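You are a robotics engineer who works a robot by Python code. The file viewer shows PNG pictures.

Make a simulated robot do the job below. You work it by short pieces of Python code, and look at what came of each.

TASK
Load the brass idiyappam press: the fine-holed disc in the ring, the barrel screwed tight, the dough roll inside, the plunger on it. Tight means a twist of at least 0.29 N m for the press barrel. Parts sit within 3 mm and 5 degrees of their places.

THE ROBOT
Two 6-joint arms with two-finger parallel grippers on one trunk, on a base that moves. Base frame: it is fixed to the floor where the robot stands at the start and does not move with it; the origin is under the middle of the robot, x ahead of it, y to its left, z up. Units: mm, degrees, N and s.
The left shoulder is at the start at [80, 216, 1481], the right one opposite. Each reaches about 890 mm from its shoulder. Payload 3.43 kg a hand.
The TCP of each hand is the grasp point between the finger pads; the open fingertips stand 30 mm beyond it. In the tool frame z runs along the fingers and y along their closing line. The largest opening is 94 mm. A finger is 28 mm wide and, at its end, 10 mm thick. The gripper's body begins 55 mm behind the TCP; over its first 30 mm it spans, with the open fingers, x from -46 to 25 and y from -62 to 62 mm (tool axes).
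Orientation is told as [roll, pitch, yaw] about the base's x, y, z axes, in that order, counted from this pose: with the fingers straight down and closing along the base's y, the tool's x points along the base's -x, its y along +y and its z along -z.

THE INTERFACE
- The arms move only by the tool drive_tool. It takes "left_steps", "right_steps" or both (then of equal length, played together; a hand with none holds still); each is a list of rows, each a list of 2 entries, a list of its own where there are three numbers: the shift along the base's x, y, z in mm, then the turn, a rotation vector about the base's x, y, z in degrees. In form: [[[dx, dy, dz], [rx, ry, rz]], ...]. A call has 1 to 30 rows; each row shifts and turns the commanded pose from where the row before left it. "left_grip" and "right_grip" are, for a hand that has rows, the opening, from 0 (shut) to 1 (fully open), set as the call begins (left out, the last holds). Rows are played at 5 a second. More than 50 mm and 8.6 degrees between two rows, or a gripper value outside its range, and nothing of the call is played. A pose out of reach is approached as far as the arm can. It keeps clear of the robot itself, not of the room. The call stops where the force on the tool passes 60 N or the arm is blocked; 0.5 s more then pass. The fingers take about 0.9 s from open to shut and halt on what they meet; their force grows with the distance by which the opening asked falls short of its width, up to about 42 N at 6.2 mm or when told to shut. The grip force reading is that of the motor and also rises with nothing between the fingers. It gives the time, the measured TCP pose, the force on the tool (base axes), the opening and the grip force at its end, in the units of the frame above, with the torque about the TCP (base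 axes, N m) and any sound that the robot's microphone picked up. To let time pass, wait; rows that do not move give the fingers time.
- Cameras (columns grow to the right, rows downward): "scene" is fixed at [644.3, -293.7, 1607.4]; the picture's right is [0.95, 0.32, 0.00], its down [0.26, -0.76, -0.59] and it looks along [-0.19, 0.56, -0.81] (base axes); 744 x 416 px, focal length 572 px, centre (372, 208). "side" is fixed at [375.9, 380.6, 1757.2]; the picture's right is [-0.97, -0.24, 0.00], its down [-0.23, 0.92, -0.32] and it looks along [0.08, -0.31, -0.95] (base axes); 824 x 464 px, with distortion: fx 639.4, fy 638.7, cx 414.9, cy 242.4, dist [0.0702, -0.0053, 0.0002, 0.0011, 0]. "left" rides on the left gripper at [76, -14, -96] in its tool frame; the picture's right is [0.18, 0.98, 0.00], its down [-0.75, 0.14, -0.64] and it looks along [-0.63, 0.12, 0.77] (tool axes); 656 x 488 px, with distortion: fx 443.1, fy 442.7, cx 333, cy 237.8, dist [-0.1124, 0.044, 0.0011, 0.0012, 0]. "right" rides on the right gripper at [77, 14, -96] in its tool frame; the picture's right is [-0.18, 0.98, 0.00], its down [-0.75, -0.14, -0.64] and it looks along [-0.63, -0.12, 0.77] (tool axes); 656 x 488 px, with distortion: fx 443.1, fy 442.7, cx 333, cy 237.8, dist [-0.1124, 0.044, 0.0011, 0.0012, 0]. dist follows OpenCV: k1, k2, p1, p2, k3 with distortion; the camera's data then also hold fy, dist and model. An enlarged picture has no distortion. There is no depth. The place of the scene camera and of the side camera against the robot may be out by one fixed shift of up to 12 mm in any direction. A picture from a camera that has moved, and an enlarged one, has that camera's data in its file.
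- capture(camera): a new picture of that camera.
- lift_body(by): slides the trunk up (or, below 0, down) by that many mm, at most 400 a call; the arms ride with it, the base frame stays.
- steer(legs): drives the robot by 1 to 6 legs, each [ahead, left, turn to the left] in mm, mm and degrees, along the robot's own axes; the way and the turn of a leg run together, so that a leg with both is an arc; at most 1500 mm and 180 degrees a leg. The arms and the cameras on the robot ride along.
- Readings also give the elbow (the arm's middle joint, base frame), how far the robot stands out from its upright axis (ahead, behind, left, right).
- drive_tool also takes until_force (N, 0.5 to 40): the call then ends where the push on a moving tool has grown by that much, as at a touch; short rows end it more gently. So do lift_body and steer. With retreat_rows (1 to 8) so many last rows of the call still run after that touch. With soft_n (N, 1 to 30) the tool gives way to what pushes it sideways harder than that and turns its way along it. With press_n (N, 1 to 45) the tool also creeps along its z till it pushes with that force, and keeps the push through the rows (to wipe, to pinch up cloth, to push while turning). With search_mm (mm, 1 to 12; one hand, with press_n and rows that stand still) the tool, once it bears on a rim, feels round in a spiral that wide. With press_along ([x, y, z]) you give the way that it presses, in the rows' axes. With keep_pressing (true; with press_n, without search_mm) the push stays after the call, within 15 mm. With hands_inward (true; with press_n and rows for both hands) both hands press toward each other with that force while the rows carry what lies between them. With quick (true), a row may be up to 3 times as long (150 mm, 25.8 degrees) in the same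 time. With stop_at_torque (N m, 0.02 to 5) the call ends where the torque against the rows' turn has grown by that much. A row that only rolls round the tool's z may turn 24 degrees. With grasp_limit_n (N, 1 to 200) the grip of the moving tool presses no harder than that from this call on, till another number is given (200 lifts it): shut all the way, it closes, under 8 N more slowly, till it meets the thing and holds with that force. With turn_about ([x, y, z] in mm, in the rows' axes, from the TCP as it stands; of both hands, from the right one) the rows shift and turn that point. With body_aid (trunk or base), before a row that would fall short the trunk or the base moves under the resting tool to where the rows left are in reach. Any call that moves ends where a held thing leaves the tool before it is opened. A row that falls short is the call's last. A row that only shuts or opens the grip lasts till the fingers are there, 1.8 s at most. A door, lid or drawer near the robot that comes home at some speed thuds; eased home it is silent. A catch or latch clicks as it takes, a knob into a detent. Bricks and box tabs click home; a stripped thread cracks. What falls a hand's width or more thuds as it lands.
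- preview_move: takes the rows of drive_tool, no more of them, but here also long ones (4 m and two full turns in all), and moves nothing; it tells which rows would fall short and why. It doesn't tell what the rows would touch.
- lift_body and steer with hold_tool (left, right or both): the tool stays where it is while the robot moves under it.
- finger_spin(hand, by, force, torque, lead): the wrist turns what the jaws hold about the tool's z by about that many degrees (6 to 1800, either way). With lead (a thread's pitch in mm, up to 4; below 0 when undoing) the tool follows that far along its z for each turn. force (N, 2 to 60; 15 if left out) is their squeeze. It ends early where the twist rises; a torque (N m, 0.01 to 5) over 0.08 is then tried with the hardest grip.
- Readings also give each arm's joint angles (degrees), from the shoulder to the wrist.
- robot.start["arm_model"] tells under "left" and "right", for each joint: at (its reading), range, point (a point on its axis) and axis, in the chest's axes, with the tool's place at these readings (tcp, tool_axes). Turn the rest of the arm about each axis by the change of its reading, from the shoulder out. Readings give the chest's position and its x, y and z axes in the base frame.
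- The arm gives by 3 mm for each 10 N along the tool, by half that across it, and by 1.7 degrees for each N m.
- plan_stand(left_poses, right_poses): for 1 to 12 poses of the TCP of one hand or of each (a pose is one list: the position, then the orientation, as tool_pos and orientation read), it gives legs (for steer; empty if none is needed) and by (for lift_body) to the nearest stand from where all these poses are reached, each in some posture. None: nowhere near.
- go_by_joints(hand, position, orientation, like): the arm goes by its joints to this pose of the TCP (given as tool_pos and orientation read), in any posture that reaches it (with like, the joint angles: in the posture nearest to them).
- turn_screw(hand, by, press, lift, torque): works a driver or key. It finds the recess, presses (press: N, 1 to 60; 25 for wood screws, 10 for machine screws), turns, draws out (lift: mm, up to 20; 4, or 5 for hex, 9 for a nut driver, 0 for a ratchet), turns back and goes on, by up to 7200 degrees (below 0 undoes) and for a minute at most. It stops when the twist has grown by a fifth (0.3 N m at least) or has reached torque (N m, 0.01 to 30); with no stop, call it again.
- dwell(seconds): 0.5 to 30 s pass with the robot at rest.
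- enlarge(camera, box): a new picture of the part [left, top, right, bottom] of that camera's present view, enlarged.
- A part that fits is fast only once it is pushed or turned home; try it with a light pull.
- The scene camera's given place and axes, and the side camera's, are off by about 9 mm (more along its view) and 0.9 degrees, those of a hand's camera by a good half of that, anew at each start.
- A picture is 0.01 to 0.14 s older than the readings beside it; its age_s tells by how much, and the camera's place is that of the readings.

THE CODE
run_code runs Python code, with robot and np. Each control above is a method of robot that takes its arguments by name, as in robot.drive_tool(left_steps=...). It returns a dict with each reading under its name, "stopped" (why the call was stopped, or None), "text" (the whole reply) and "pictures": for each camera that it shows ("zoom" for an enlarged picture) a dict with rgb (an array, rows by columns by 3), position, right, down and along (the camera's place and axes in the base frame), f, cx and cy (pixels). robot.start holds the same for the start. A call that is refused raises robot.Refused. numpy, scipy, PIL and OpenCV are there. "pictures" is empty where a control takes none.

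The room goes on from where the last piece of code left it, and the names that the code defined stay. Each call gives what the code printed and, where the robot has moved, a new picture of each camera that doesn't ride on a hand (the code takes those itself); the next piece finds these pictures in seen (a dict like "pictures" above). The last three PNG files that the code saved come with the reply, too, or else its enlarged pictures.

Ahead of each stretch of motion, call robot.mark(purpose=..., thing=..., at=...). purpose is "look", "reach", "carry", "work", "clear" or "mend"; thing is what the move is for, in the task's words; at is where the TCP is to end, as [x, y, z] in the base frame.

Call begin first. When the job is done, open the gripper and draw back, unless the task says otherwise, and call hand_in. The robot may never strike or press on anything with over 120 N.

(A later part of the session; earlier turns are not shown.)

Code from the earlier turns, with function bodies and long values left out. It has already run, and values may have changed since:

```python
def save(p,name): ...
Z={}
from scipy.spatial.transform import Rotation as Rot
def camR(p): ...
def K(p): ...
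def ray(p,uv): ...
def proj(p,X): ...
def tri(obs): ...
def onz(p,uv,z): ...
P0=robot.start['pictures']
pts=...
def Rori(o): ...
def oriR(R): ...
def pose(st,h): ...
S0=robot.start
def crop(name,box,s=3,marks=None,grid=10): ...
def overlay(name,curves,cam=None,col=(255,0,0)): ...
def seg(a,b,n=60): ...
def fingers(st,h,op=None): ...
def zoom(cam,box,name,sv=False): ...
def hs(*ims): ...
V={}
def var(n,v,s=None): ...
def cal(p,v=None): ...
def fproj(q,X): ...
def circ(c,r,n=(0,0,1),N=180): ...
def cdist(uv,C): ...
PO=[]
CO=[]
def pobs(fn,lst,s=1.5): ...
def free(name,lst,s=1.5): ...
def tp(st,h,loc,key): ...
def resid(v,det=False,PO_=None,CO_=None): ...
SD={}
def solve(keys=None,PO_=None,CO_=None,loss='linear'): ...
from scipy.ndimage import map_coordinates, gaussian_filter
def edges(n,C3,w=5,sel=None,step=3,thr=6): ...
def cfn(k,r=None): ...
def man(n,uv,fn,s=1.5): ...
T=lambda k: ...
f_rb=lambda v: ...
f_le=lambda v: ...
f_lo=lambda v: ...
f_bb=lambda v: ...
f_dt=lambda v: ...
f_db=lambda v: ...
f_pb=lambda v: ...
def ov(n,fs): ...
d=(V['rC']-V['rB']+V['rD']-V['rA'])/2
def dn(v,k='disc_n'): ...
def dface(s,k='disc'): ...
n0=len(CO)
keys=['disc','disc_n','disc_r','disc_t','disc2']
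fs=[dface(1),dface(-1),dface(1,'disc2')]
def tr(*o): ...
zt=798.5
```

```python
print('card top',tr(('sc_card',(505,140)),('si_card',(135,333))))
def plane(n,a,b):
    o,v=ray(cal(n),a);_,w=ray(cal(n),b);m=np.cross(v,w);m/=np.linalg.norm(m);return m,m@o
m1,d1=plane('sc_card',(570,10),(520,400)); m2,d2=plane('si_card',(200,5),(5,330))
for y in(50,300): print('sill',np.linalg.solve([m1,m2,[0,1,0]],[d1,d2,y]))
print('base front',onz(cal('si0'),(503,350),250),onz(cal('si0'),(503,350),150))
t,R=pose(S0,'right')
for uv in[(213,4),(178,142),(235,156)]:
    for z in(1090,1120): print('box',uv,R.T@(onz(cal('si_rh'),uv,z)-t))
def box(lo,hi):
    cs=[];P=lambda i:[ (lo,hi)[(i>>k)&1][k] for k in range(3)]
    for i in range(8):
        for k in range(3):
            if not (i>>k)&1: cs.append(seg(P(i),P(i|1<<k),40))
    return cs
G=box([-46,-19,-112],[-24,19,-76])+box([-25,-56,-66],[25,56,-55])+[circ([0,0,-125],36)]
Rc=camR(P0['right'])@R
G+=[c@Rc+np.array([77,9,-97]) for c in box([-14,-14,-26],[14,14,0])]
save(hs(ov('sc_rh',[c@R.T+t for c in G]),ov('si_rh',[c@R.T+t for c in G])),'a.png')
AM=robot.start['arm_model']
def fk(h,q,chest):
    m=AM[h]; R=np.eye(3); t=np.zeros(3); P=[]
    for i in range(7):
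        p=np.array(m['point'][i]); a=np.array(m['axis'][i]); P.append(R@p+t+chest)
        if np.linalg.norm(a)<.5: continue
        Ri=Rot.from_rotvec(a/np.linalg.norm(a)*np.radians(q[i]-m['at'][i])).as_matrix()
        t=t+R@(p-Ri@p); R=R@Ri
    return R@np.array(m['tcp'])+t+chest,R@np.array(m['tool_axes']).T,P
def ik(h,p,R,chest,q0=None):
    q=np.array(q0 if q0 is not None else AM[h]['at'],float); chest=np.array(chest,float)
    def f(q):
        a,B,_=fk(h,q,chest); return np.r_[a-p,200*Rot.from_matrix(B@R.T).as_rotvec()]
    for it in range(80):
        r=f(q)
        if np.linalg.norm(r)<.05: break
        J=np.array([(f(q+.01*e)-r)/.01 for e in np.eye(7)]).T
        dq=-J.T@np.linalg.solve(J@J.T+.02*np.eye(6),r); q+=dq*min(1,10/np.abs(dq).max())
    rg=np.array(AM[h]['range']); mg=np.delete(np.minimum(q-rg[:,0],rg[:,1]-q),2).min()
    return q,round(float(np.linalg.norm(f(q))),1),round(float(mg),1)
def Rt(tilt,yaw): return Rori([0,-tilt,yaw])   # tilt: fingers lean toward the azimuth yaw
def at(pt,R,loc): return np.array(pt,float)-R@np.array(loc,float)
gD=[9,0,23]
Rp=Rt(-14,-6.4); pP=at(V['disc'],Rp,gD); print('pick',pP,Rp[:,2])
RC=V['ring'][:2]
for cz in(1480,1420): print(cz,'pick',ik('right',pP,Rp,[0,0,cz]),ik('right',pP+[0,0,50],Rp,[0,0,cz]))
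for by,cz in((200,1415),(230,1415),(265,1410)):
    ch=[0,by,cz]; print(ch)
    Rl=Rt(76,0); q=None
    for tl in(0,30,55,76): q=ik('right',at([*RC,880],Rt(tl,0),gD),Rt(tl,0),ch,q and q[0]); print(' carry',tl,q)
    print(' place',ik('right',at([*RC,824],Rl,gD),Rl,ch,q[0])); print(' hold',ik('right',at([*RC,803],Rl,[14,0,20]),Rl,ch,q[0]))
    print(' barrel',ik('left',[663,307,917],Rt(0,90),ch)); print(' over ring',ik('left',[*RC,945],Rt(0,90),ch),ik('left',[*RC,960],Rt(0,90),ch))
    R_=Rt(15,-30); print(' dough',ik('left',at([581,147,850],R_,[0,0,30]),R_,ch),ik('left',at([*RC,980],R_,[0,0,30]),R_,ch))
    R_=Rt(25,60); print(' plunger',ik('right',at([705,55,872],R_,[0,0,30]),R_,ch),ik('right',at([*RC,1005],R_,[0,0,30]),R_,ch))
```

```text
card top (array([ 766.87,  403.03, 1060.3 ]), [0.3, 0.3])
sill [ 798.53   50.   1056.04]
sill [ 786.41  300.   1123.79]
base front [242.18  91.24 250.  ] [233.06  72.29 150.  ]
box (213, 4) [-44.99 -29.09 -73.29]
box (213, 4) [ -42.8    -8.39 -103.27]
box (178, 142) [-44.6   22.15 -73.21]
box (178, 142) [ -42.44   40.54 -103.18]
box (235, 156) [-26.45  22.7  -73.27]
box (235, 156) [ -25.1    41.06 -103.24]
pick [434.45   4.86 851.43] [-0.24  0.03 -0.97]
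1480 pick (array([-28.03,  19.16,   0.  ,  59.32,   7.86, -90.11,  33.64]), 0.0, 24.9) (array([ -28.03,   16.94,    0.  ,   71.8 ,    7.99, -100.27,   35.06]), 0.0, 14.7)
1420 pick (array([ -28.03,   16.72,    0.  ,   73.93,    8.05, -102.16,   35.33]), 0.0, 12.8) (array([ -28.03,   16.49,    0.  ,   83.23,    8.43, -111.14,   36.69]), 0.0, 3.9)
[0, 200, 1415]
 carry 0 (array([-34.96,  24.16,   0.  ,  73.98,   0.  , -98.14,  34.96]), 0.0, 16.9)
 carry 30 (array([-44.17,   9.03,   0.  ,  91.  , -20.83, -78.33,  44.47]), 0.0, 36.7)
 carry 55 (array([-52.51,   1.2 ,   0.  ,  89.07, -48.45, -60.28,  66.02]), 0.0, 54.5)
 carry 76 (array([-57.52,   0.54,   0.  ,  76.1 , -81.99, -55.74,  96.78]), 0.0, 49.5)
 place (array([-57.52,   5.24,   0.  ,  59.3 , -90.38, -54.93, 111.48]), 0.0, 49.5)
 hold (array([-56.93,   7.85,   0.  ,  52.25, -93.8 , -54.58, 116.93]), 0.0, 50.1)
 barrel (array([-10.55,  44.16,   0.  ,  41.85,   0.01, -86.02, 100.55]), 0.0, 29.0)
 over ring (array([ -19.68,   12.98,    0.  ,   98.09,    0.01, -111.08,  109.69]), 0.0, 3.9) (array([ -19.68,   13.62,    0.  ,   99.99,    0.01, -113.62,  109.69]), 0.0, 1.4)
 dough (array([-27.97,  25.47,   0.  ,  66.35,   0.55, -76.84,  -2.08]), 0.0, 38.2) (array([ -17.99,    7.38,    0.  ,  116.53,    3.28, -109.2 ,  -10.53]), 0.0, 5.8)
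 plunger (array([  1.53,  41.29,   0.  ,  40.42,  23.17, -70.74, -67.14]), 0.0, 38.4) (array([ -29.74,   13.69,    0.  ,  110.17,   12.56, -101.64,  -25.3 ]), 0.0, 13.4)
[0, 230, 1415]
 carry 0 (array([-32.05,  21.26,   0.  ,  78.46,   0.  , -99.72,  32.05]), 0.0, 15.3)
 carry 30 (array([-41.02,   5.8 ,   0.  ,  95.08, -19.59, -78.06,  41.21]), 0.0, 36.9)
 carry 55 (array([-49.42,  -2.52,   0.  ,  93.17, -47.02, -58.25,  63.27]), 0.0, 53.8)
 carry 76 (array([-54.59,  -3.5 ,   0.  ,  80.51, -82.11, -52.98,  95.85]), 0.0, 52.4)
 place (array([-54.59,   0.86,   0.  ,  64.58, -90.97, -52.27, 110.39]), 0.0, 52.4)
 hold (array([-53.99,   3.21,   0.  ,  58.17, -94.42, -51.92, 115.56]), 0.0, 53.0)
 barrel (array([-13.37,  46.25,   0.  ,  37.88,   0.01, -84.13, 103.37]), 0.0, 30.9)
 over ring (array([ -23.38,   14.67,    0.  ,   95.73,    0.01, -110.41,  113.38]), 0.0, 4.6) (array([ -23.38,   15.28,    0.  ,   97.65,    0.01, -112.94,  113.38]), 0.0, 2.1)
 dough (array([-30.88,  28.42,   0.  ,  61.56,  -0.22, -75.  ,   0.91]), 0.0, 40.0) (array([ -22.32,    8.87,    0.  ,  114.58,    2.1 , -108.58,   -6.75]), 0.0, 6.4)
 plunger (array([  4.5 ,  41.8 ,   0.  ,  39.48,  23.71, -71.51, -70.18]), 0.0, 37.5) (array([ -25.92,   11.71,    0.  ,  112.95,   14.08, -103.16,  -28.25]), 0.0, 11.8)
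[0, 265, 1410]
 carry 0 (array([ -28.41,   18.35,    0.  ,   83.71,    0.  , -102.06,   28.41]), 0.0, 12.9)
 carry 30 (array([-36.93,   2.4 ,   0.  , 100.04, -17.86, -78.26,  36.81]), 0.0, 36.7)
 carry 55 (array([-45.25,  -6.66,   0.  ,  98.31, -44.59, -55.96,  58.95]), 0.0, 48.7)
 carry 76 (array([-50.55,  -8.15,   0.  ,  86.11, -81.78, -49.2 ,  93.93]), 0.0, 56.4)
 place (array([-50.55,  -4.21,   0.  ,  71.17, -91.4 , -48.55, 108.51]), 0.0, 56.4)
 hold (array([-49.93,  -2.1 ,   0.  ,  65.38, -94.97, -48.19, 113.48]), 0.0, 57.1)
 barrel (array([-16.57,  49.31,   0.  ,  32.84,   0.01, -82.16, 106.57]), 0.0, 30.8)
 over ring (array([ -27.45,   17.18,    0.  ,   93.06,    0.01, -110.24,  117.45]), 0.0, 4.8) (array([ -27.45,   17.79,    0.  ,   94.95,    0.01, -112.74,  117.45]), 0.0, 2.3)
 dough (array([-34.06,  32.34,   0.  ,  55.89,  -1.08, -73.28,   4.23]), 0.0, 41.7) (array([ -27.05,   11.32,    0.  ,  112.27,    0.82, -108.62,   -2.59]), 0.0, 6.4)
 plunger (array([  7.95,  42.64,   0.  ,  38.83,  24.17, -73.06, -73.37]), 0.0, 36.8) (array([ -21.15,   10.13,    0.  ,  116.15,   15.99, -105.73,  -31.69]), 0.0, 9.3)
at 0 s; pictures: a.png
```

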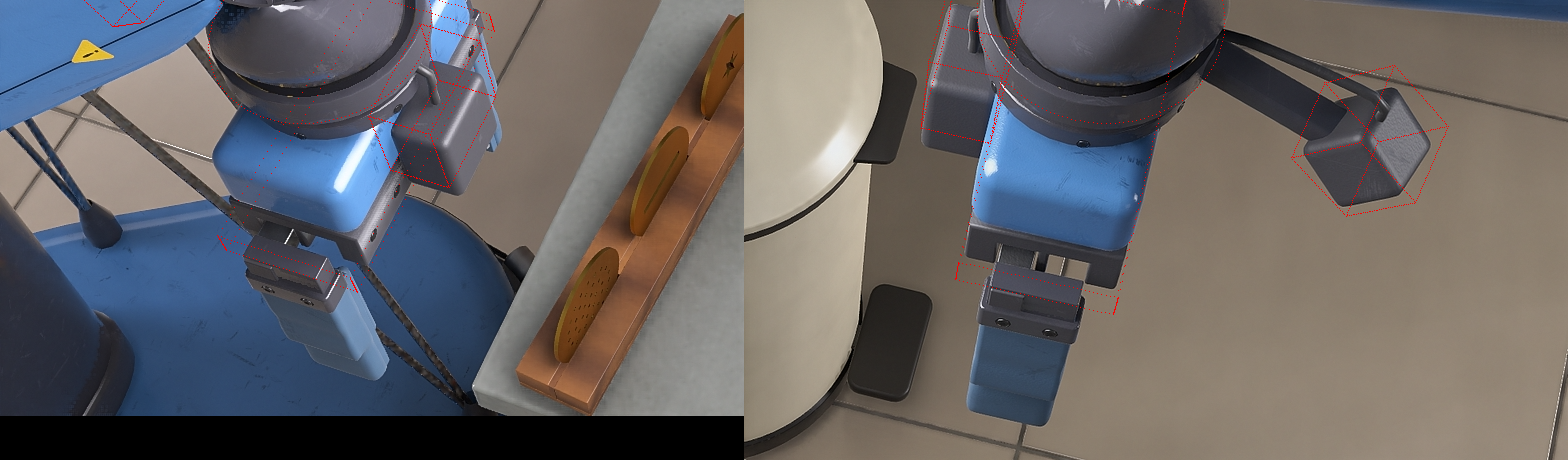

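```python
from scipy.ndimage import gaussian_filter1d
from scipy.spatial.transform import Slerp
ST=dict(S0); CMD={h:pose(S0,h) for h in('left','right')}
def show(r,hands=('left','right')):
    global ST
    ST={k:v for k,v in r.items()}
    print('t',r['clock'],'stopped:',r['stopped'],'chest',r.get('chest position'),[ (k,r[k]) for k in r if k not in S0 ])
    for h in hands: print(' ',h,r[h+'_tool_pos'],r[h+'_orientation'],'F',r[h+'_force'],'T',r[h+'_ft_torque'],'open',r[h+'_opening'],r[h+'_finger_force'],'q',r[h+'_joint angles'],'\n     cmd',CMD[h][0],oriR(CMD[h][1]))
def dense(h,wps,v,w,rnd):
    P=[CMD[h]]+[(np.array(p,float),R) for p,R in wps]; D=[]
    for (a,A),(b,B) in zip(P,P[1:]):
        rv=np.degrees(Rot.from_matrix(B@A.T).as_rotvec()); T=max(np.linalg.norm(b-a)/v,np.linalg.norm(rv)/w); n=max(1,int(round(T/.004)))
        D+= [np.r_[b-a,rv]/n]*n
    X=np.vstack([np.zeros(6),np.cumsum(D,0)]); 
    if len(P)>2 and rnd>0:
        s=rnd/v/.004; k=min(int(4*s)+1,len(X)-1); Xe=np.vstack([2*X[0]-X[k:0:-1],X,2*X[-1]-X[-2:-k-2:-1]]); X=gaussian_filter1d(Xe,s,axis=0,radius=k)[k:-k]
    return X,P[-1]
def ease(n,a=.3):
    t=np.linspace(0,1,400); vel=np.clip(np.minimum(t,1-t)/a,0,1)**.8; s=np.cumsum(vel); s=(s-s[0])/(s[-1]-s[0]); return np.interp(np.linspace(0,1,n+1),t,s)
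def plan(left=None,right=None,v=170,w=38,rnd=14,n=None):
    W={h:x for h,x in(('left',left),('right',right)) if x}
    DD={h:dense(h,x,v,w,rnd) for h,x in W.items()}
    n=n or max(2,int(np.ceil(max(len(X) for X,_ in DD.values())*.004/.73/.2)))
    out={}
    for h,(X,(pe,Re)) in DD.items():
        s=ease(n)*(len(X)-1); Y=np.array([np.interp(s,np.arange(len(X)),X[:,k]) for k in range(6)]).T; d=np.diff(Y,axis=0)
        Rs=[CMD[h][1]]
        for r in d: Rs.append(Rot.from_rotvec(np.radians(r[3:])).as_matrix()@Rs[-1])
        e=Rot.from_matrix(Re@Rs[-1].T).as_rotvec(); Rs=[Rot.from_rotvec(e*u).as_matrix()@R for u,R in zip(ease(n),Rs)]
        out[h+'_steps']=[[d[i,:3].tolist(),np.degrees(Rot.from_matrix(Rs[i+1]@Rs[i].T).as_rotvec()).tolist()] for i in range(n)]
    return out
def track(h,rows):
    p,R=CMD[h]; o=[]
    for a,b in rows:
        p=p+a; R=Rot.from_rotvec(np.radians(b)).as_matrix()@R; o.append((p,R))
    return o
def run(rows,**kw):
    r=robot.drive_tool(**rows,**kw); hs_=[k[:-6] for k in rows]
    for h in hs_:
        CMD[h]=track(h,rows[h+'_steps'])[-1] if not(r['stopped'] or 'press_n' in kw or 'soft_n' in kw) else pose(r,h)
    show(r,hs_); return r
def still(h,n=1): return {h+'_steps':[[[0,0,0],[0,0,0]]]*n}
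pre=pP+[0,0,32]
robot.mark(purpose='reach',thing='fine-holed disc',at=pP.round(1).tolist())
r=robot.lift_body(by=-50)
for h in CMD: CMD[h]=pose(r,h)
show(r)
rows=plan(right=[(pP+[0,0,75],Rp),(pre,Rp)],left=[([590,382,978],Rt(0,45))])
print(robot.preview_move(**rows)['text'])
print(len(rows['right_steps']),[p.round() for p,_ in track('right',rows['right_steps'])])
```

```text
t 1.2 stopped: None chest [0.6, 1.2, 1430.7] []
  left [456.6, 427.7, 968.3] [-0.1, 0.0, 0.1] F [0.6, -0.5, 0.8] T [-0.02, -0.03, 0.01] open 93.9 0.0 q [29.4, 14.0, 0.0, 98.2, 0.0, -112.1, -29.4] 
     cmd [456.6 427.7 968.3] [-0.1  0.   0.1]
  right [386.9, -52.6, 968.2] [0.1, -0.3, 0.1] F [0.0, -0.4, 0.4] T [0.0, 0.03, -0.02] open 94.0 0.0 q [-28.0, 1.1, 0.0, 114.4, -0.1, -115.2, 28.0] 
     cmd [386.9 -52.6 968.2] [ 0.1 -0.3  0.1]
every row is in reach
9 [array([390., -49., 966.]), array([396., -41., 960.]), array([406., -29., 951.]), array([417., -16., 941.]), array([427.,  -4., 931.]), array([433.,   3., 917.]), array([434.,   5., 900.]), array([434.,   5., 888.]), array([434.,   5., 883.])]
at 1 s; pictures: scene, side
```

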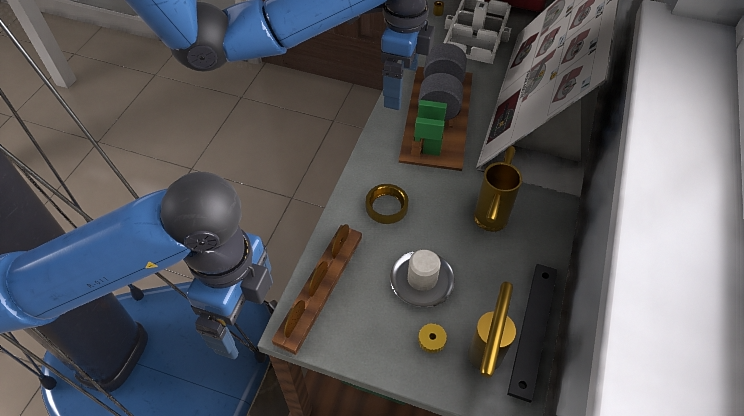

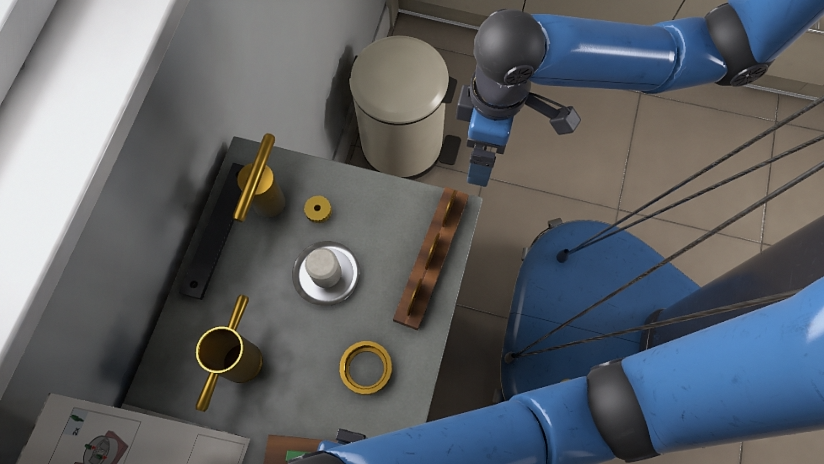

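```python
r=run(rows,right_grip=65/94)
print(r['text'])
S1=dict(ST)
def cap(cam,name):
    Z[name]=dict(robot.capture(camera=cam)['pictures'][cam]); Z[name]['cam']=cam; return Z[name]
def zoomat(cam,X,mm,name):
    p=cal(cap(cam,'_t')); uv=proj(p,X)[0]; s=mm*p['f']/((np.array(X)-p['position'])@p['along']); H,W=p['rgb'].shape[:2]
    return zoom(cam,[max(0,uv[0]-s),max(0,uv[1]-s),min(W,uv[0]+s),min(H,uv[1]+s)],name)
cap('right','r1'); cap('left','l1')
for h,n in(('right','r1'),('left','l1')):
    t,R=pose(ST,h); print(h,R.T@(Z[n]['position']-t),np.round(camR(Z[n])@R,4).tolist())
fs=[dface(1),dface(-1),dface(-1,'disc2')]+fingers(ST,'right')
save(hs(ov('r1',fs),ov('l1',[cfn('bar')])),'a.png')
zoomat('scene',V['disc']+[0,0,45],70,'sc1'); zoomat('side',V['disc']+[0,0,45],70,'si1')
save(hs(ov('sc1',fs),ov('si1',fs)),'b.png')
```

```text
t 3.4 stopped: None chest [1.0, 1.3, 1430.7] [("left joints allow a turn about the tool's z of", [190.0, -140.0]), ("right joints allow a turn about the tool's z of", [130.0, -200.0])]
  left [589.7, 382.3, 978.8] [0.3, 0.1, 45.1] F [0.7, 0.4, -0.6] T [-0.03, 0.01, 0.04] open 93.9 0.1 q [18.0, 31.1, 0.0, 73.3, -0.1, -104.6, 27.0] 
     cmd [590. 382. 978.] [ 0.  0. 45.]
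  right [434.2, 4.3, 882.2] [-0.2, 14.0, -6.3] F [-0.1, -0.2, 0.0] T [0.02, 0.01, -0.02] open 65.0 0.0 q [-28.1, 16.3, 0.0, 78.1, 8.0, -105.9, 35.9] 
     cmd [434.45   4.86 883.43] [ 0.  14.  -6.4]
clock: 3.4
left_tool_pos: [589.7, 382.3, 978.8]
left_orientation: [0.3, 0.1, 45.1]
left_force: [0.7, 0.4, -0.6]
left_ft_torque: [-0.03, 0.01, 0.04]
left_opening: 93.9
left_finger_force: 0.1
left_joint angles: [18.0, 31.1, 0.0, 73.3, -0.1, -104.6, 27.0]
left_elbow: [288.0, 281.6, 1139.7]
right_tool_pos: [434.2, 4.3, 882.2]
right_orientation: [-0.2, 14.0, -6.3]
right_force: [-0.1, -0.2, 0.0]
right_ft_torque: [0.02, 0.01, -0.02]
right_opening: 65.0
right_finger_force: 0.0
right_joint angles: [-28.1, 16.3, 0.0, 78.1, 8.0, -105.9, 35.9]
right_elbow: [199.7, -152.2, 1092.8]
left joints allow a turn about the tool's z of: [190.0, -140.0]
right joints allow a turn about the tool's z of: [130.0, -200.0]
trunk travel left (down, up): [-763.0, 77.0]
robot x, y, heading: [-0.9, 0.1, -0.1]
stands out: [644.0, 332.0, 436.0, 310.0]
chest position: [1.0, 1.3, 1430.7]
chest axes: [[1.0, 0.0, -0.0003], [0.0, 1.0, -0.0001], [0.0003, 0.0001, 1.0]]
right [ 77.01  16.1  -95.56] [[-0.1864, 0.9825, -0.0006], [-0.7535, -0.1433, -0.6417], [-0.6305, -0.1192, 0.767]]
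left [ 77.97 -13.65 -95.74] [[0.1833, 0.9831, 0.0007], [-0.7537, 0.1409, -0.6419], [-0.6311, 0.1171, 0.7668]]
at 3 s; pictures: scene, side, a.png, b.png
```

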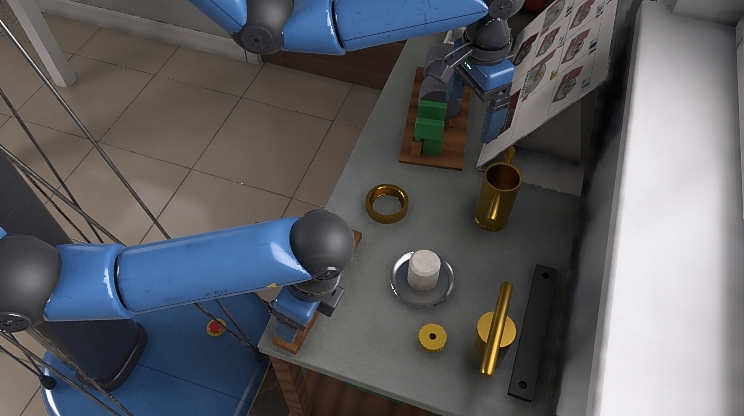

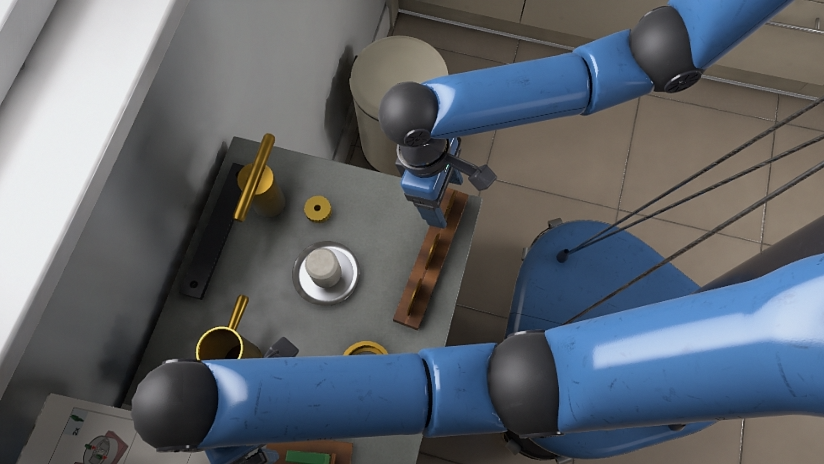

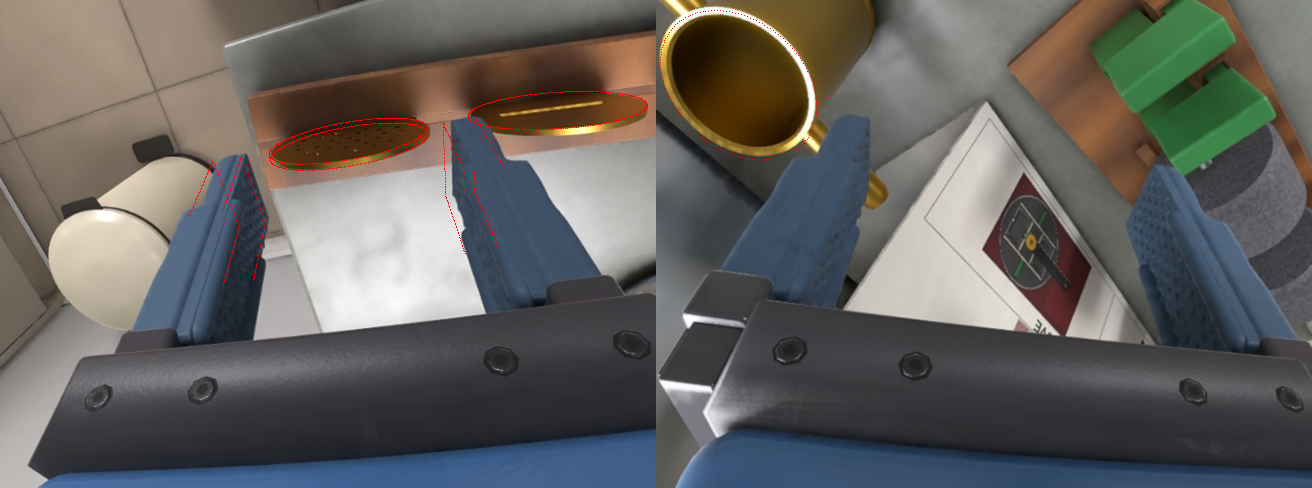

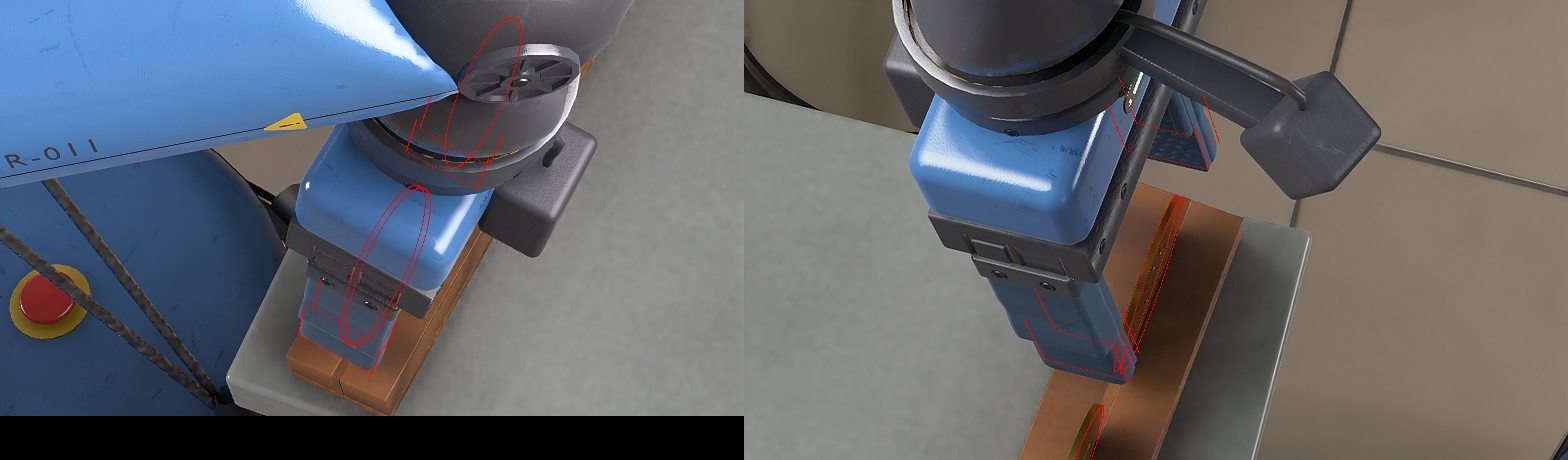

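```python
NOM={'right':(np.array([77.,14.3,-96]),camR(dict(right=[-0.185,0.9827,0],down=[-0.7536,-0.142,-0.6418],along=[-0.6307,-0.1187,0.7669]))),
     'left':(np.array([76.4,-14,-96.3]),camR(dict(right=[0.1826,0.9832,0],down=[-0.7539,0.1397,-0.642],along=[-0.6311,0.1175,0.7668])))}
STOP={}
def stop(key,st,h,pic):
    t,R=pose(st,h); R2=camR(pic).T@NOM[h][1]; Rm=Rot.from_matrix([R,R2]).mean().as_matrix(); t2=pic['position']-Rm@NOM[h][0]
    STOP[key]=((t+t2)/2,Rm,h); var(key,np.zeros(6),[.5,.5,.5,.08,.08,.08]); print(key,'read',t,'cam',t2)
def tpose(key,v=None):
    t,R,h=STOP[key]; e=(v or V)[key]; return t+e[:3],Rot.from_rotvec(np.radians(e[3:])).as_matrix()@R
def cal(p,v=None):
    if isinstance(p,str): p=Z[p]
    v=v or V; e=v[p['cam']]
    if 'key' in p:
        t,Rw=tpose(p['key'],v); o,Rc=NOM[p['cam']]; R=Rc@Rw.T; pos=t+Rw@o
    else:
        if '_R' not in p: p['_R']=camR(p)
        R=p['_R']; pos=np.array(p['position'])
    R2=Rot.from_rotvec(np.radians(e[3:])).as_matrix()@R
    q={k:p[k] for k in p if k!='_R'}; q['position']=pos+R.T@e[:3]; q['right'],q['down'],q['along']=R2; q['R']=R2; return q
def tp(key,loc):
    def f(v):
        t,R=tpose(key,v); return t+np.array(loc(v),float)@R.T
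    return f
stop('e0right',S0,'right',P0['right']); stop('e0left',S0,'left',P0['left']); stop('e1right',S1,'right',Z['r1']); stop('e1left',S1,'left',Z['l1'])
for n in Z:
    if Z[n]['cam'] in NOM: Z[n]['key']=('e1' if n in('r1','l1') else 'e0')+Z[n]['cam']
del PO[:17]
for h,n1,n2,a in(('right','r_f1','r_f2',[(381,70),(460,262),(192,82),(179,304)]),('left','l_f1','l_f2',[(467,79),(467,298),(256,66),(166,256)])):
    for n,uv,sx,sy in zip((n1,n1,n2,n2),a,(1,-1,1,-1),(-1,-1,1,1)):
        pobs(tp('e0'+h,lambda v,sx=sx,sy=sy:v['pad']*[sx,sy,1]),[(n,uv)],2)
def screw(key,op,n,uv,sx,sy,s=1.5): pobs(tp(key,lambda v:(v['scr']-[0,(94-op)/2,0])*[sx,sy,1]),[(n,uv)],s)
for h,n,uv,sx,sy in(('right','sc_rf',(252,186),1,-1),('right','sc_rf',(333,211),-1,-1),('left','sc_lf',(301,141),1,-1),('left','sc_lf',(358,153),-1,-1),('right','si_rf',(339,208),-1,1),('right','si_rf',(425,228),1,1)):
    screw('e0'+h,94,n,uv,sx,sy)
pobs(tp('e0left',lambda v:v['pad']*[-1,1,1]),[('sc_lf',(478,141))],2)
pobs(tp('e0left',lambda v:[0,-v['tipo'][0],v['tipo'][1]]),[('sc_lf',(328,367))],3)
pobs(tp('e0right',lambda v:[0,v['tipo'][0],v['tipo'][1]]),[('si_rf',(346,388))],3)
screw('e1right',65,'sc1',(327,282),1,-1);screw('e1right',65,'sc1',(369,304),-1,-1);screw('e1right',65,'si1',(255,274),-1,1);screw('e1right',65,'si1',(304,286),1,1)
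zoom('right',[230,60,480,230],'r1z')['key']='e1right'; zoom('left',[0,0,220,170],'l1z')['key']='e1left'; zoom('left',[290,20,420,130],'l1y')['key']='e1left'
zoomat('scene',STOP['e1left'][0],60,'sc1l')
print(solve(loss='r'))
save(hs(Z['r1z']['rgb'],ov('l1z',[cfn('bar')])),'a.png'); save(hs(Z['l1y']['rgb'],Z['sc1l']['rgb']),'b.png')
```

```text
e0right read [ 386.3  -52.3 1016.6] cam [ 385.87  -52.27 1017.65]
e0left read [ 455.4  427.7 1017.5] cam [ 455.67  427.6  1019.18]
e1right read [434.2   4.3 882.2] cam [434.27   6.08 881.77]
e1left read [589.7 382.3 978.8] cam [588.35 381.43 978.24]
(np.float64(91.41661370532765), 287, 128)
at 3 s; pictures: a.png, b.png
```

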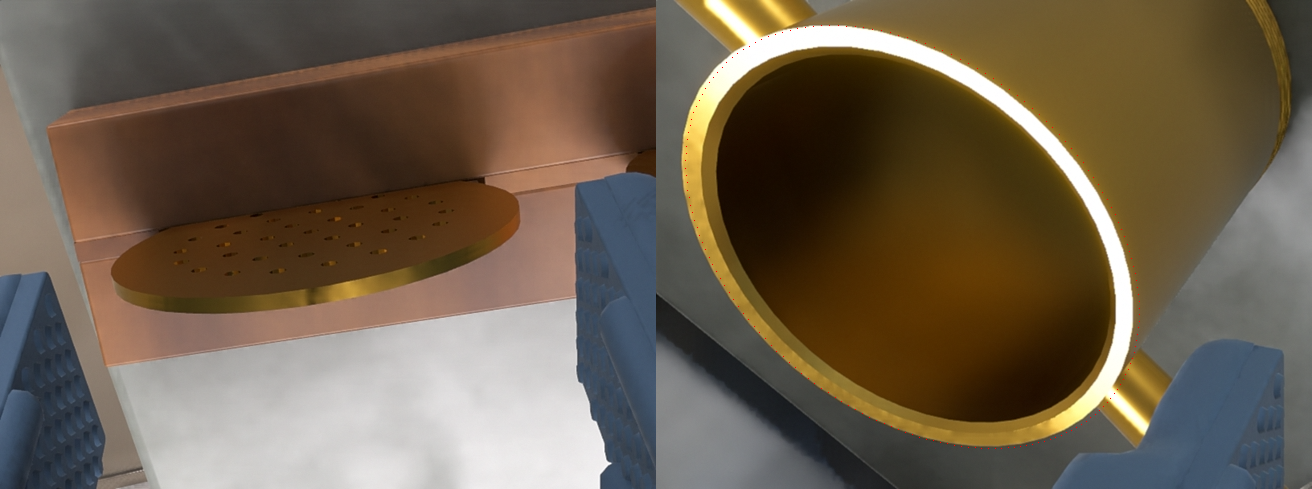

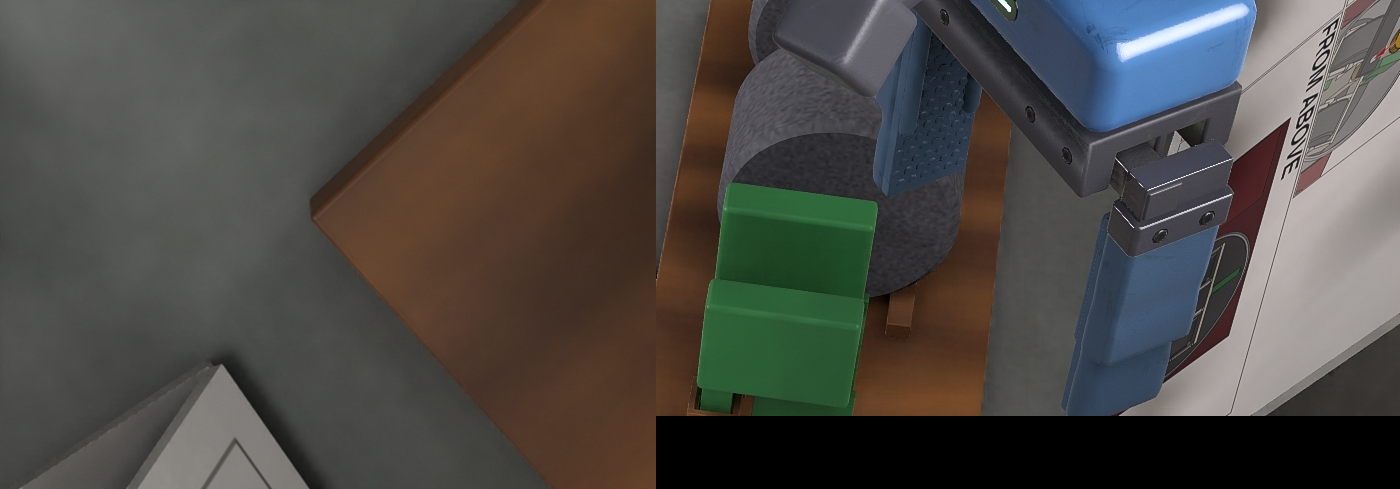

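```python
pobs(lambda v:v['rA'],[('r1z',(48,128))],2); pobs(lambda v:v['rB'],[('r1z',(106,367))],2)
pobs(lambda v:v['bF'],[('l1y',(311,219))],2); pobs(lambda v:v['card'],[('l1y',(220,364))],2)
screw('e1left',94,'sc1l',(504,236),1,-1); screw('e1left',94,'sc1l',(551,218),-1,-1)
pobs(tp('e1left',lambda v:v['pad']*[1,1,1]),[('sc1l',(234,196))],2)
pobs(tp('e1right',lambda v:(v['pad']-[0,14.5,0])*[1,-1,1]),[('r1z',(47,272))],2); pobs(tp('e1right',lambda v:(v['pad']-[0,14.5,0])*[1,1,1]),[('r1z',(575,184))],2)
man('r1z',[(111,272),(520,203),(200,299),(310,290),(420,265),(160,231),(490,183)],dface(-1))
man('r1z',[(200,314),(310,305),(420,280)],dface(1))
CO.append(('l1z',edges('l1z',cfn('bar')(V),w=9,sel=lambda p:p[1]>120 and p[0]<420 and p[1]>p[0]*.8),cfn('bar'),1.5))
man('l1z',[(175,26),(477,305),(340,84),(430,190)],cfn('bar'),2)
print(solve(loss='r'))
for k in ['scene','side','left','right','pad','e1right','e1left','disc','disc_n','disc_r','disc_t','disc2','rA','ring','ring_zb','bar']: print(k,V[k],SD[k])
for r in resid(V,True): 
    if r[0][:2] in('r1','l1') or r[0][2]=='1': print(*r)
t,R=tpose('e1right'); print(t,oriR(R)); print('needed shift',V['disc']-(t+R@gD))
```

```text
(np.float64(115.7221616691643), 345, 128)
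scene [ -6.02  -1.38 -19.86   0.44  -0.34  -0.12] [1.34 1.68 1.26 0.11 0.09 0.07]
side [-2.05 -3.87  2.73  0.18  0.28  0.32] [1.57 1.97 1.34 0.12 0.1  0.07]
left [-6.39 -1.17 -4.46  0.15  0.29 -0.23] [0.48 0.49 0.72 0.14 0.15 0.1 ]
right [-6.05  1.01 -1.83 -0.05  0.13  0.33] [0.4  0.5  0.72 0.15 0.13 0.1 ]
pad [13.93 47.53 29.94] [0.1  0.2  0.47]
e1right [-0.14 -0.1  -0.02 -0.   -0.04 -0.  ] [0.35 0.35 0.4  0.07 0.07 0.07]
e1left [-0.09  0.16  0.02  0.01 -0.01 -0.02] [0.38 0.4  0.41 0.07 0.07 0.08]
disc [420.41   6.08 832.  ] [0.4  0.39 0.77]
disc_n [-6.48 -0.37] [0.17 0.24]
disc_r [29.56] [0.12]
disc_t [2.03] [0.1]
disc2 [428.9   80.42 832.67] [0.55 0.59 1.17]
rA [396.53 -30.31 816.15] [0.47 0.46 0.88]
ring [482.27 271.27 816.48  37.84] [0.42 0.4  0.88 0.11]
ring_zb [798.42] [0.97]
bar [663.28 306.26 913.44  29.9 ] [0.52 0.48 0.86 0.12]
sc1 [327. 282.] [ 0.51 -0.49]
sc1 [369. 304.] [1.28 0.91]
si1 [255. 274.] [0.68 0.12]
si1 [304. 286.] [-0.36 -0.04]
r1z [ 48. 128.] [-0.74  0.54]
r1z [106. 367.] [0.48 0.23]
l1y [311. 219.] [-0.45 -0.36]
l1y [220. 364.] [0.62 1.11]
sc1l [504. 236.] [0.08 0.01]
sc1l [551. 218.] [-0.2   0.23]
sc1l [234. 196.] [-1.46 -0.55]
r1z [ 47. 272.] [ 0.38 -0.66]
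r1z [575. 184.] [-0.14 -0.4 ]
r1z circ 7 -0.62 0.2
r1z circ 3 0.34 0.29
l1z circ 26 -0.07 0.2
l1z circ 4 -1.56 3.51
[434.09   5.08 881.97] [-0.2  13.96 -6.34]
needed shift [  0.52  -0.5  -29.82]
at 3 s; pictures: none, as the robot has not moved
```

```python
sh=V['disc']-(t+R@gD)
r=run(plan(right=[(CMD['right'][0]+sh,CMD['right'][1])],n=4))
if not r['stopped'] and np.linalg.norm(r['right_force'])<3:
    r=run(still('right'),right_grip=0,grasp_limit_n=20)
def snap(h,key):
    cap(h,key+'_p'); stop(key,ST,h,Z[key+'_p']); Z[key+'_p']['key']=key; return key+'_p'
snap('right','e2right'); zoom('right',[220,90,500,280],'r2z')['key']='e2right'
zoomat('side',V['disc']+[0,0,15],50,'si2')
save(hs(ov('r2z',[dface(1),dface(-1)]),ov('si2',[dface(1),dface(-1)])),'a.png')
```

```text
t 4.6 stopped: None chest [1.0, 1.3, 1430.7] [("right joints allow a turn about the tool's z of", [130.0, -200.0])]
  right [433.2, 4.9, 851.4] [-0.2, 14.0, -6.3] F [-0.3, -0.3, -0.2] T [-0.01, -0.06, -0.03] open 65.0 0.1 q [-28.1, 16.8, 0.0, 71.9, 7.8, -100.3, 35.1] 
     cmd [434.98   4.36 853.61] [ 0.  14.  -6.4]
t 6.7 stopped: None chest [1.0, 1.3, 1430.7] [('left_mean force', [-0.04, -0.04, 0.13]), ('right_mean force', [0.04, 0.05, 0.08]), ("right joints allow a turn about the tool's z of", [130.0, -200.0])]
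  right [435.6, 4.7, 851.6] [-0.2, 14.1, -6.3] F [0.2, -0.2, 0.1] T [-0.03, 0.01, 0.0] open 58.0 19.1 q [-28.1, 16.9, 0.0, 71.9, 7.8, -100.4, 35.1] 
     cmd [434.98   4.36 853.61] [ 0.  14.  -6.4]
e2right read [435.6   4.7 851.6] cam [434.47   5.2  853.57]
at 7 s; pictures: scene, side, a.png
```

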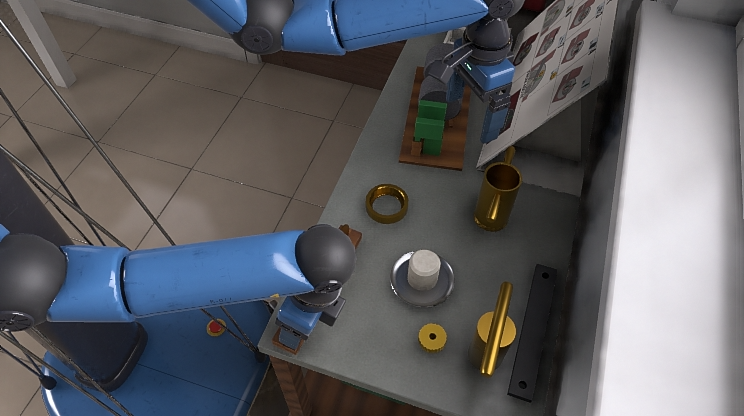

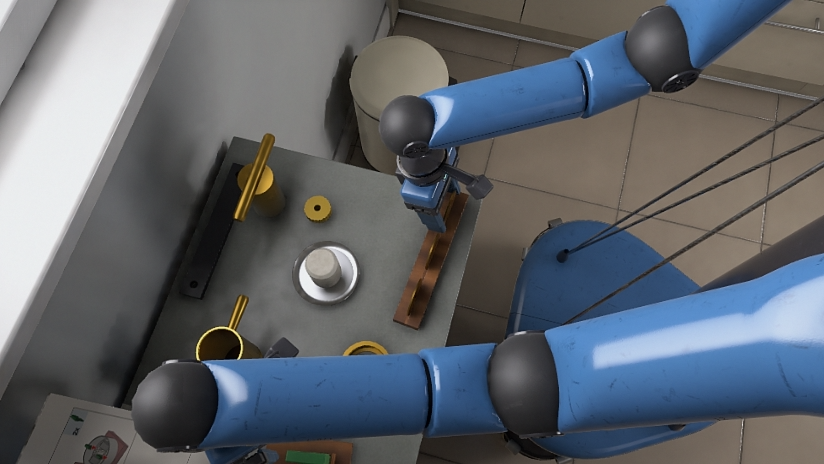

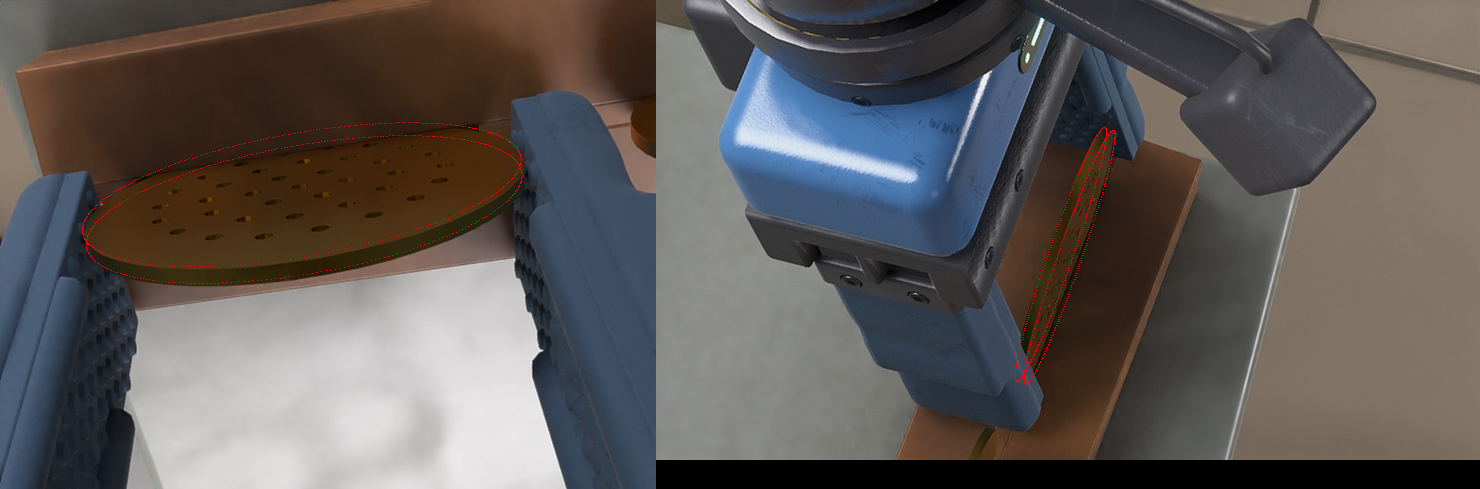

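```python
RC=V['ring'][:2].copy(); Rl=Rt(76,0)
g0=CMD['right'][0]+CMD['right'][1]@gD
g1=g0+[0,0,28]; g2=np.array([RC[0],RC[1]-220,896])
wps=[(at(g1,Rp,gD),Rp)]
for u in np.linspace(0,1,7)[1:]:
    R_=Rt(-14+90*u,-6.4*(1-u)); g=g1+(g2-g1)*[u,u,1-(1-u)**2]; wps.append((at(g,R_,gD),R_))
rows=plan(right=wps,v=90,w=38,rnd=6)
print(robot.preview_move(**rows)['text'])
print([((p+R@gD).round().tolist(),round(oriR(R)[1])) for p,R in track('right',rows['right_steps'])])
robot.mark(purpose='carry',thing='fine-holed disc',at=at([*RC,825],Rl,gD).round(1).tolist())
r=run(rows)
snap('right','e3right'); zoom('right',[220,90,500,280],'r3z')['key']='e3right'
save(hs(Z['r2z']['rgb'],Z['r3z']['rgb']),'a.png')
```

```text
every row is in reach
[([421.0, 6.0, 836.0], 14), ([421.0, 6.0, 842.0], 14), ([421.0, 6.0, 851.0], 14), ([422.0, 7.0, 861.0], 13), ([425.0, 9.0, 866.0], 7), ([430.0, 13.0, 871.0], 0), ([435.0, 17.0, 875.0], -7), ([440.0, 20.0, 880.0], -14), ([445.0, 24.0, 883.0], -22), ([450.0, 28.0, 886.0], -29), ([455.0, 31.0, 889.0], -36), ([460.0, 35.0, 891.0], -44), ([465.0, 39.0, 893.0], -51), ([470.0, 42.0, 894.0], -58), ([474.0, 45.0, 895.0], -64), ([478.0, 48.0, 895.0], -69), ([480.0, 50.0, 896.0], -73), ([482.0, 51.0, 896.0], -75), ([482.0, 51.0, 896.0], -76)]
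t 11.0 stopped: None chest [1.0, 1.4, 1430.7] [("right joints allow a turn about the tool's z of", [70.0, -260.0])]
  right [462.1, 51.1, 909.5] [-0.2, -76.1, 0.1] F [-0.9, 0.6, 0.0] T [0.02, 0.01, -0.03] open 58.0 19.6 q [-55.6, -2.2, 0.0, 79.0, -82.2, -54.0, 96.3] 
     cmd [462.13  51.27 910.3 ] [  0. -76.  -0.]
e3right read [462.1  51.1 909.5] cam [460.46  52.56 910.73]
at 11 s; pictures: scene, side, a.png
```

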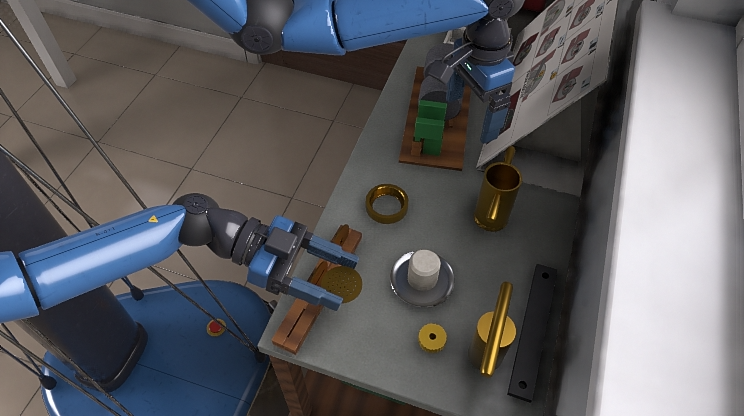

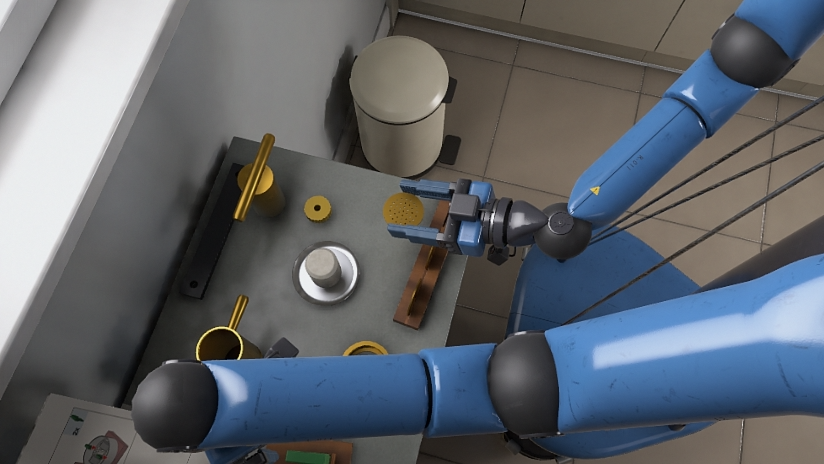

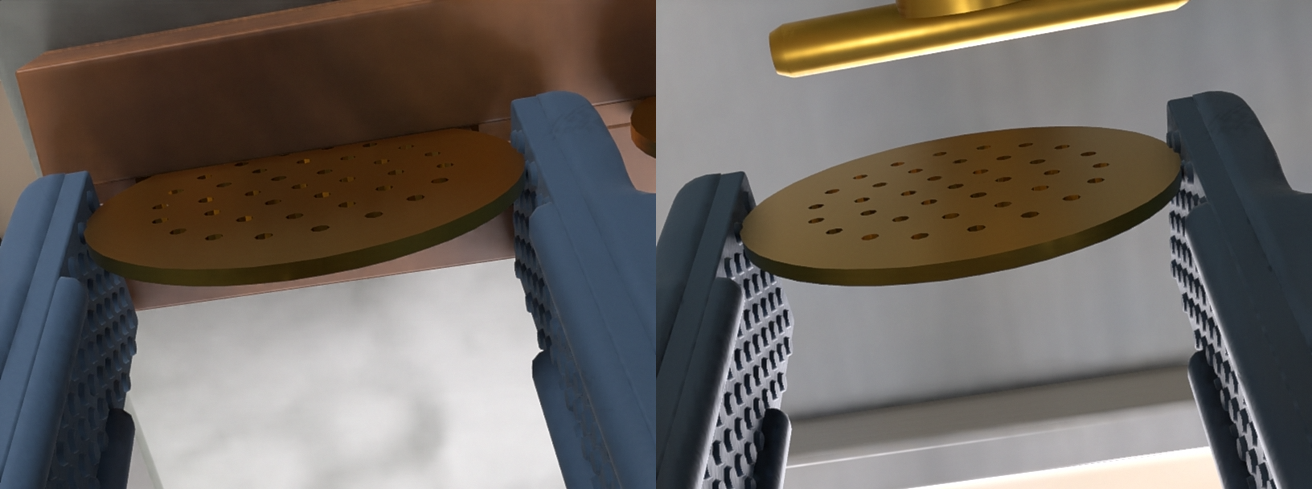

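```python
r=robot.steer(legs=[[0,220,0]],hold_tool='left')
for h in CMD: CMD[h]=pose(r,h)
show(r); print(r['robot x, y, heading'])
snap('right','e4right')
zoomat('scene',[*RC,855],85,'sc4'); zoomat('side',[*RC,855],65,'si4')
t,R=tpose('e4right'); dd=circ(t+R@gD,29.56)
save(hs(ov('sc4',[cfn('ring'),dd]),ov('si4',[cfn('ring'),dd])),'a.png'); save(Z['e4right_p'],'b.png')
```

```text
t 15.7 stopped: None chest [0.5, 220.3, 1431.5] []
  left [589.8, 381.0, 976.8] [0.1, 0.1, 44.8] F [0.3, -0.3, 0.6] T [-0.01, 0.04, -0.01] open 93.9 0.1 q [-6.0, 27.1, 0.0, 79.9, -0.1, -107.1, 50.9] 
     cmd [589.8 381.  976.8] [ 0.1  0.1 44.8]
  right [463.2, 271.7, 909.3] [-0.3, -76.1, 0.1] F [0.1, 0.6, -0.5] T [-0.02, 0.01, -0.05] open 58.0 19.3 q [-55.6, -2.2, 0.0, 79.0, -82.2, -54.0, 96.3] 
     cmd [463.2 271.7 909.3] [ -0.3 -76.1   0.1]
[3.4, 217.5, -0.1]
e4right read [463.2 271.7 909.3] cam [462.23 269.61 909.82]
at 16 s; pictures: scene, side, a.png, b.png
```

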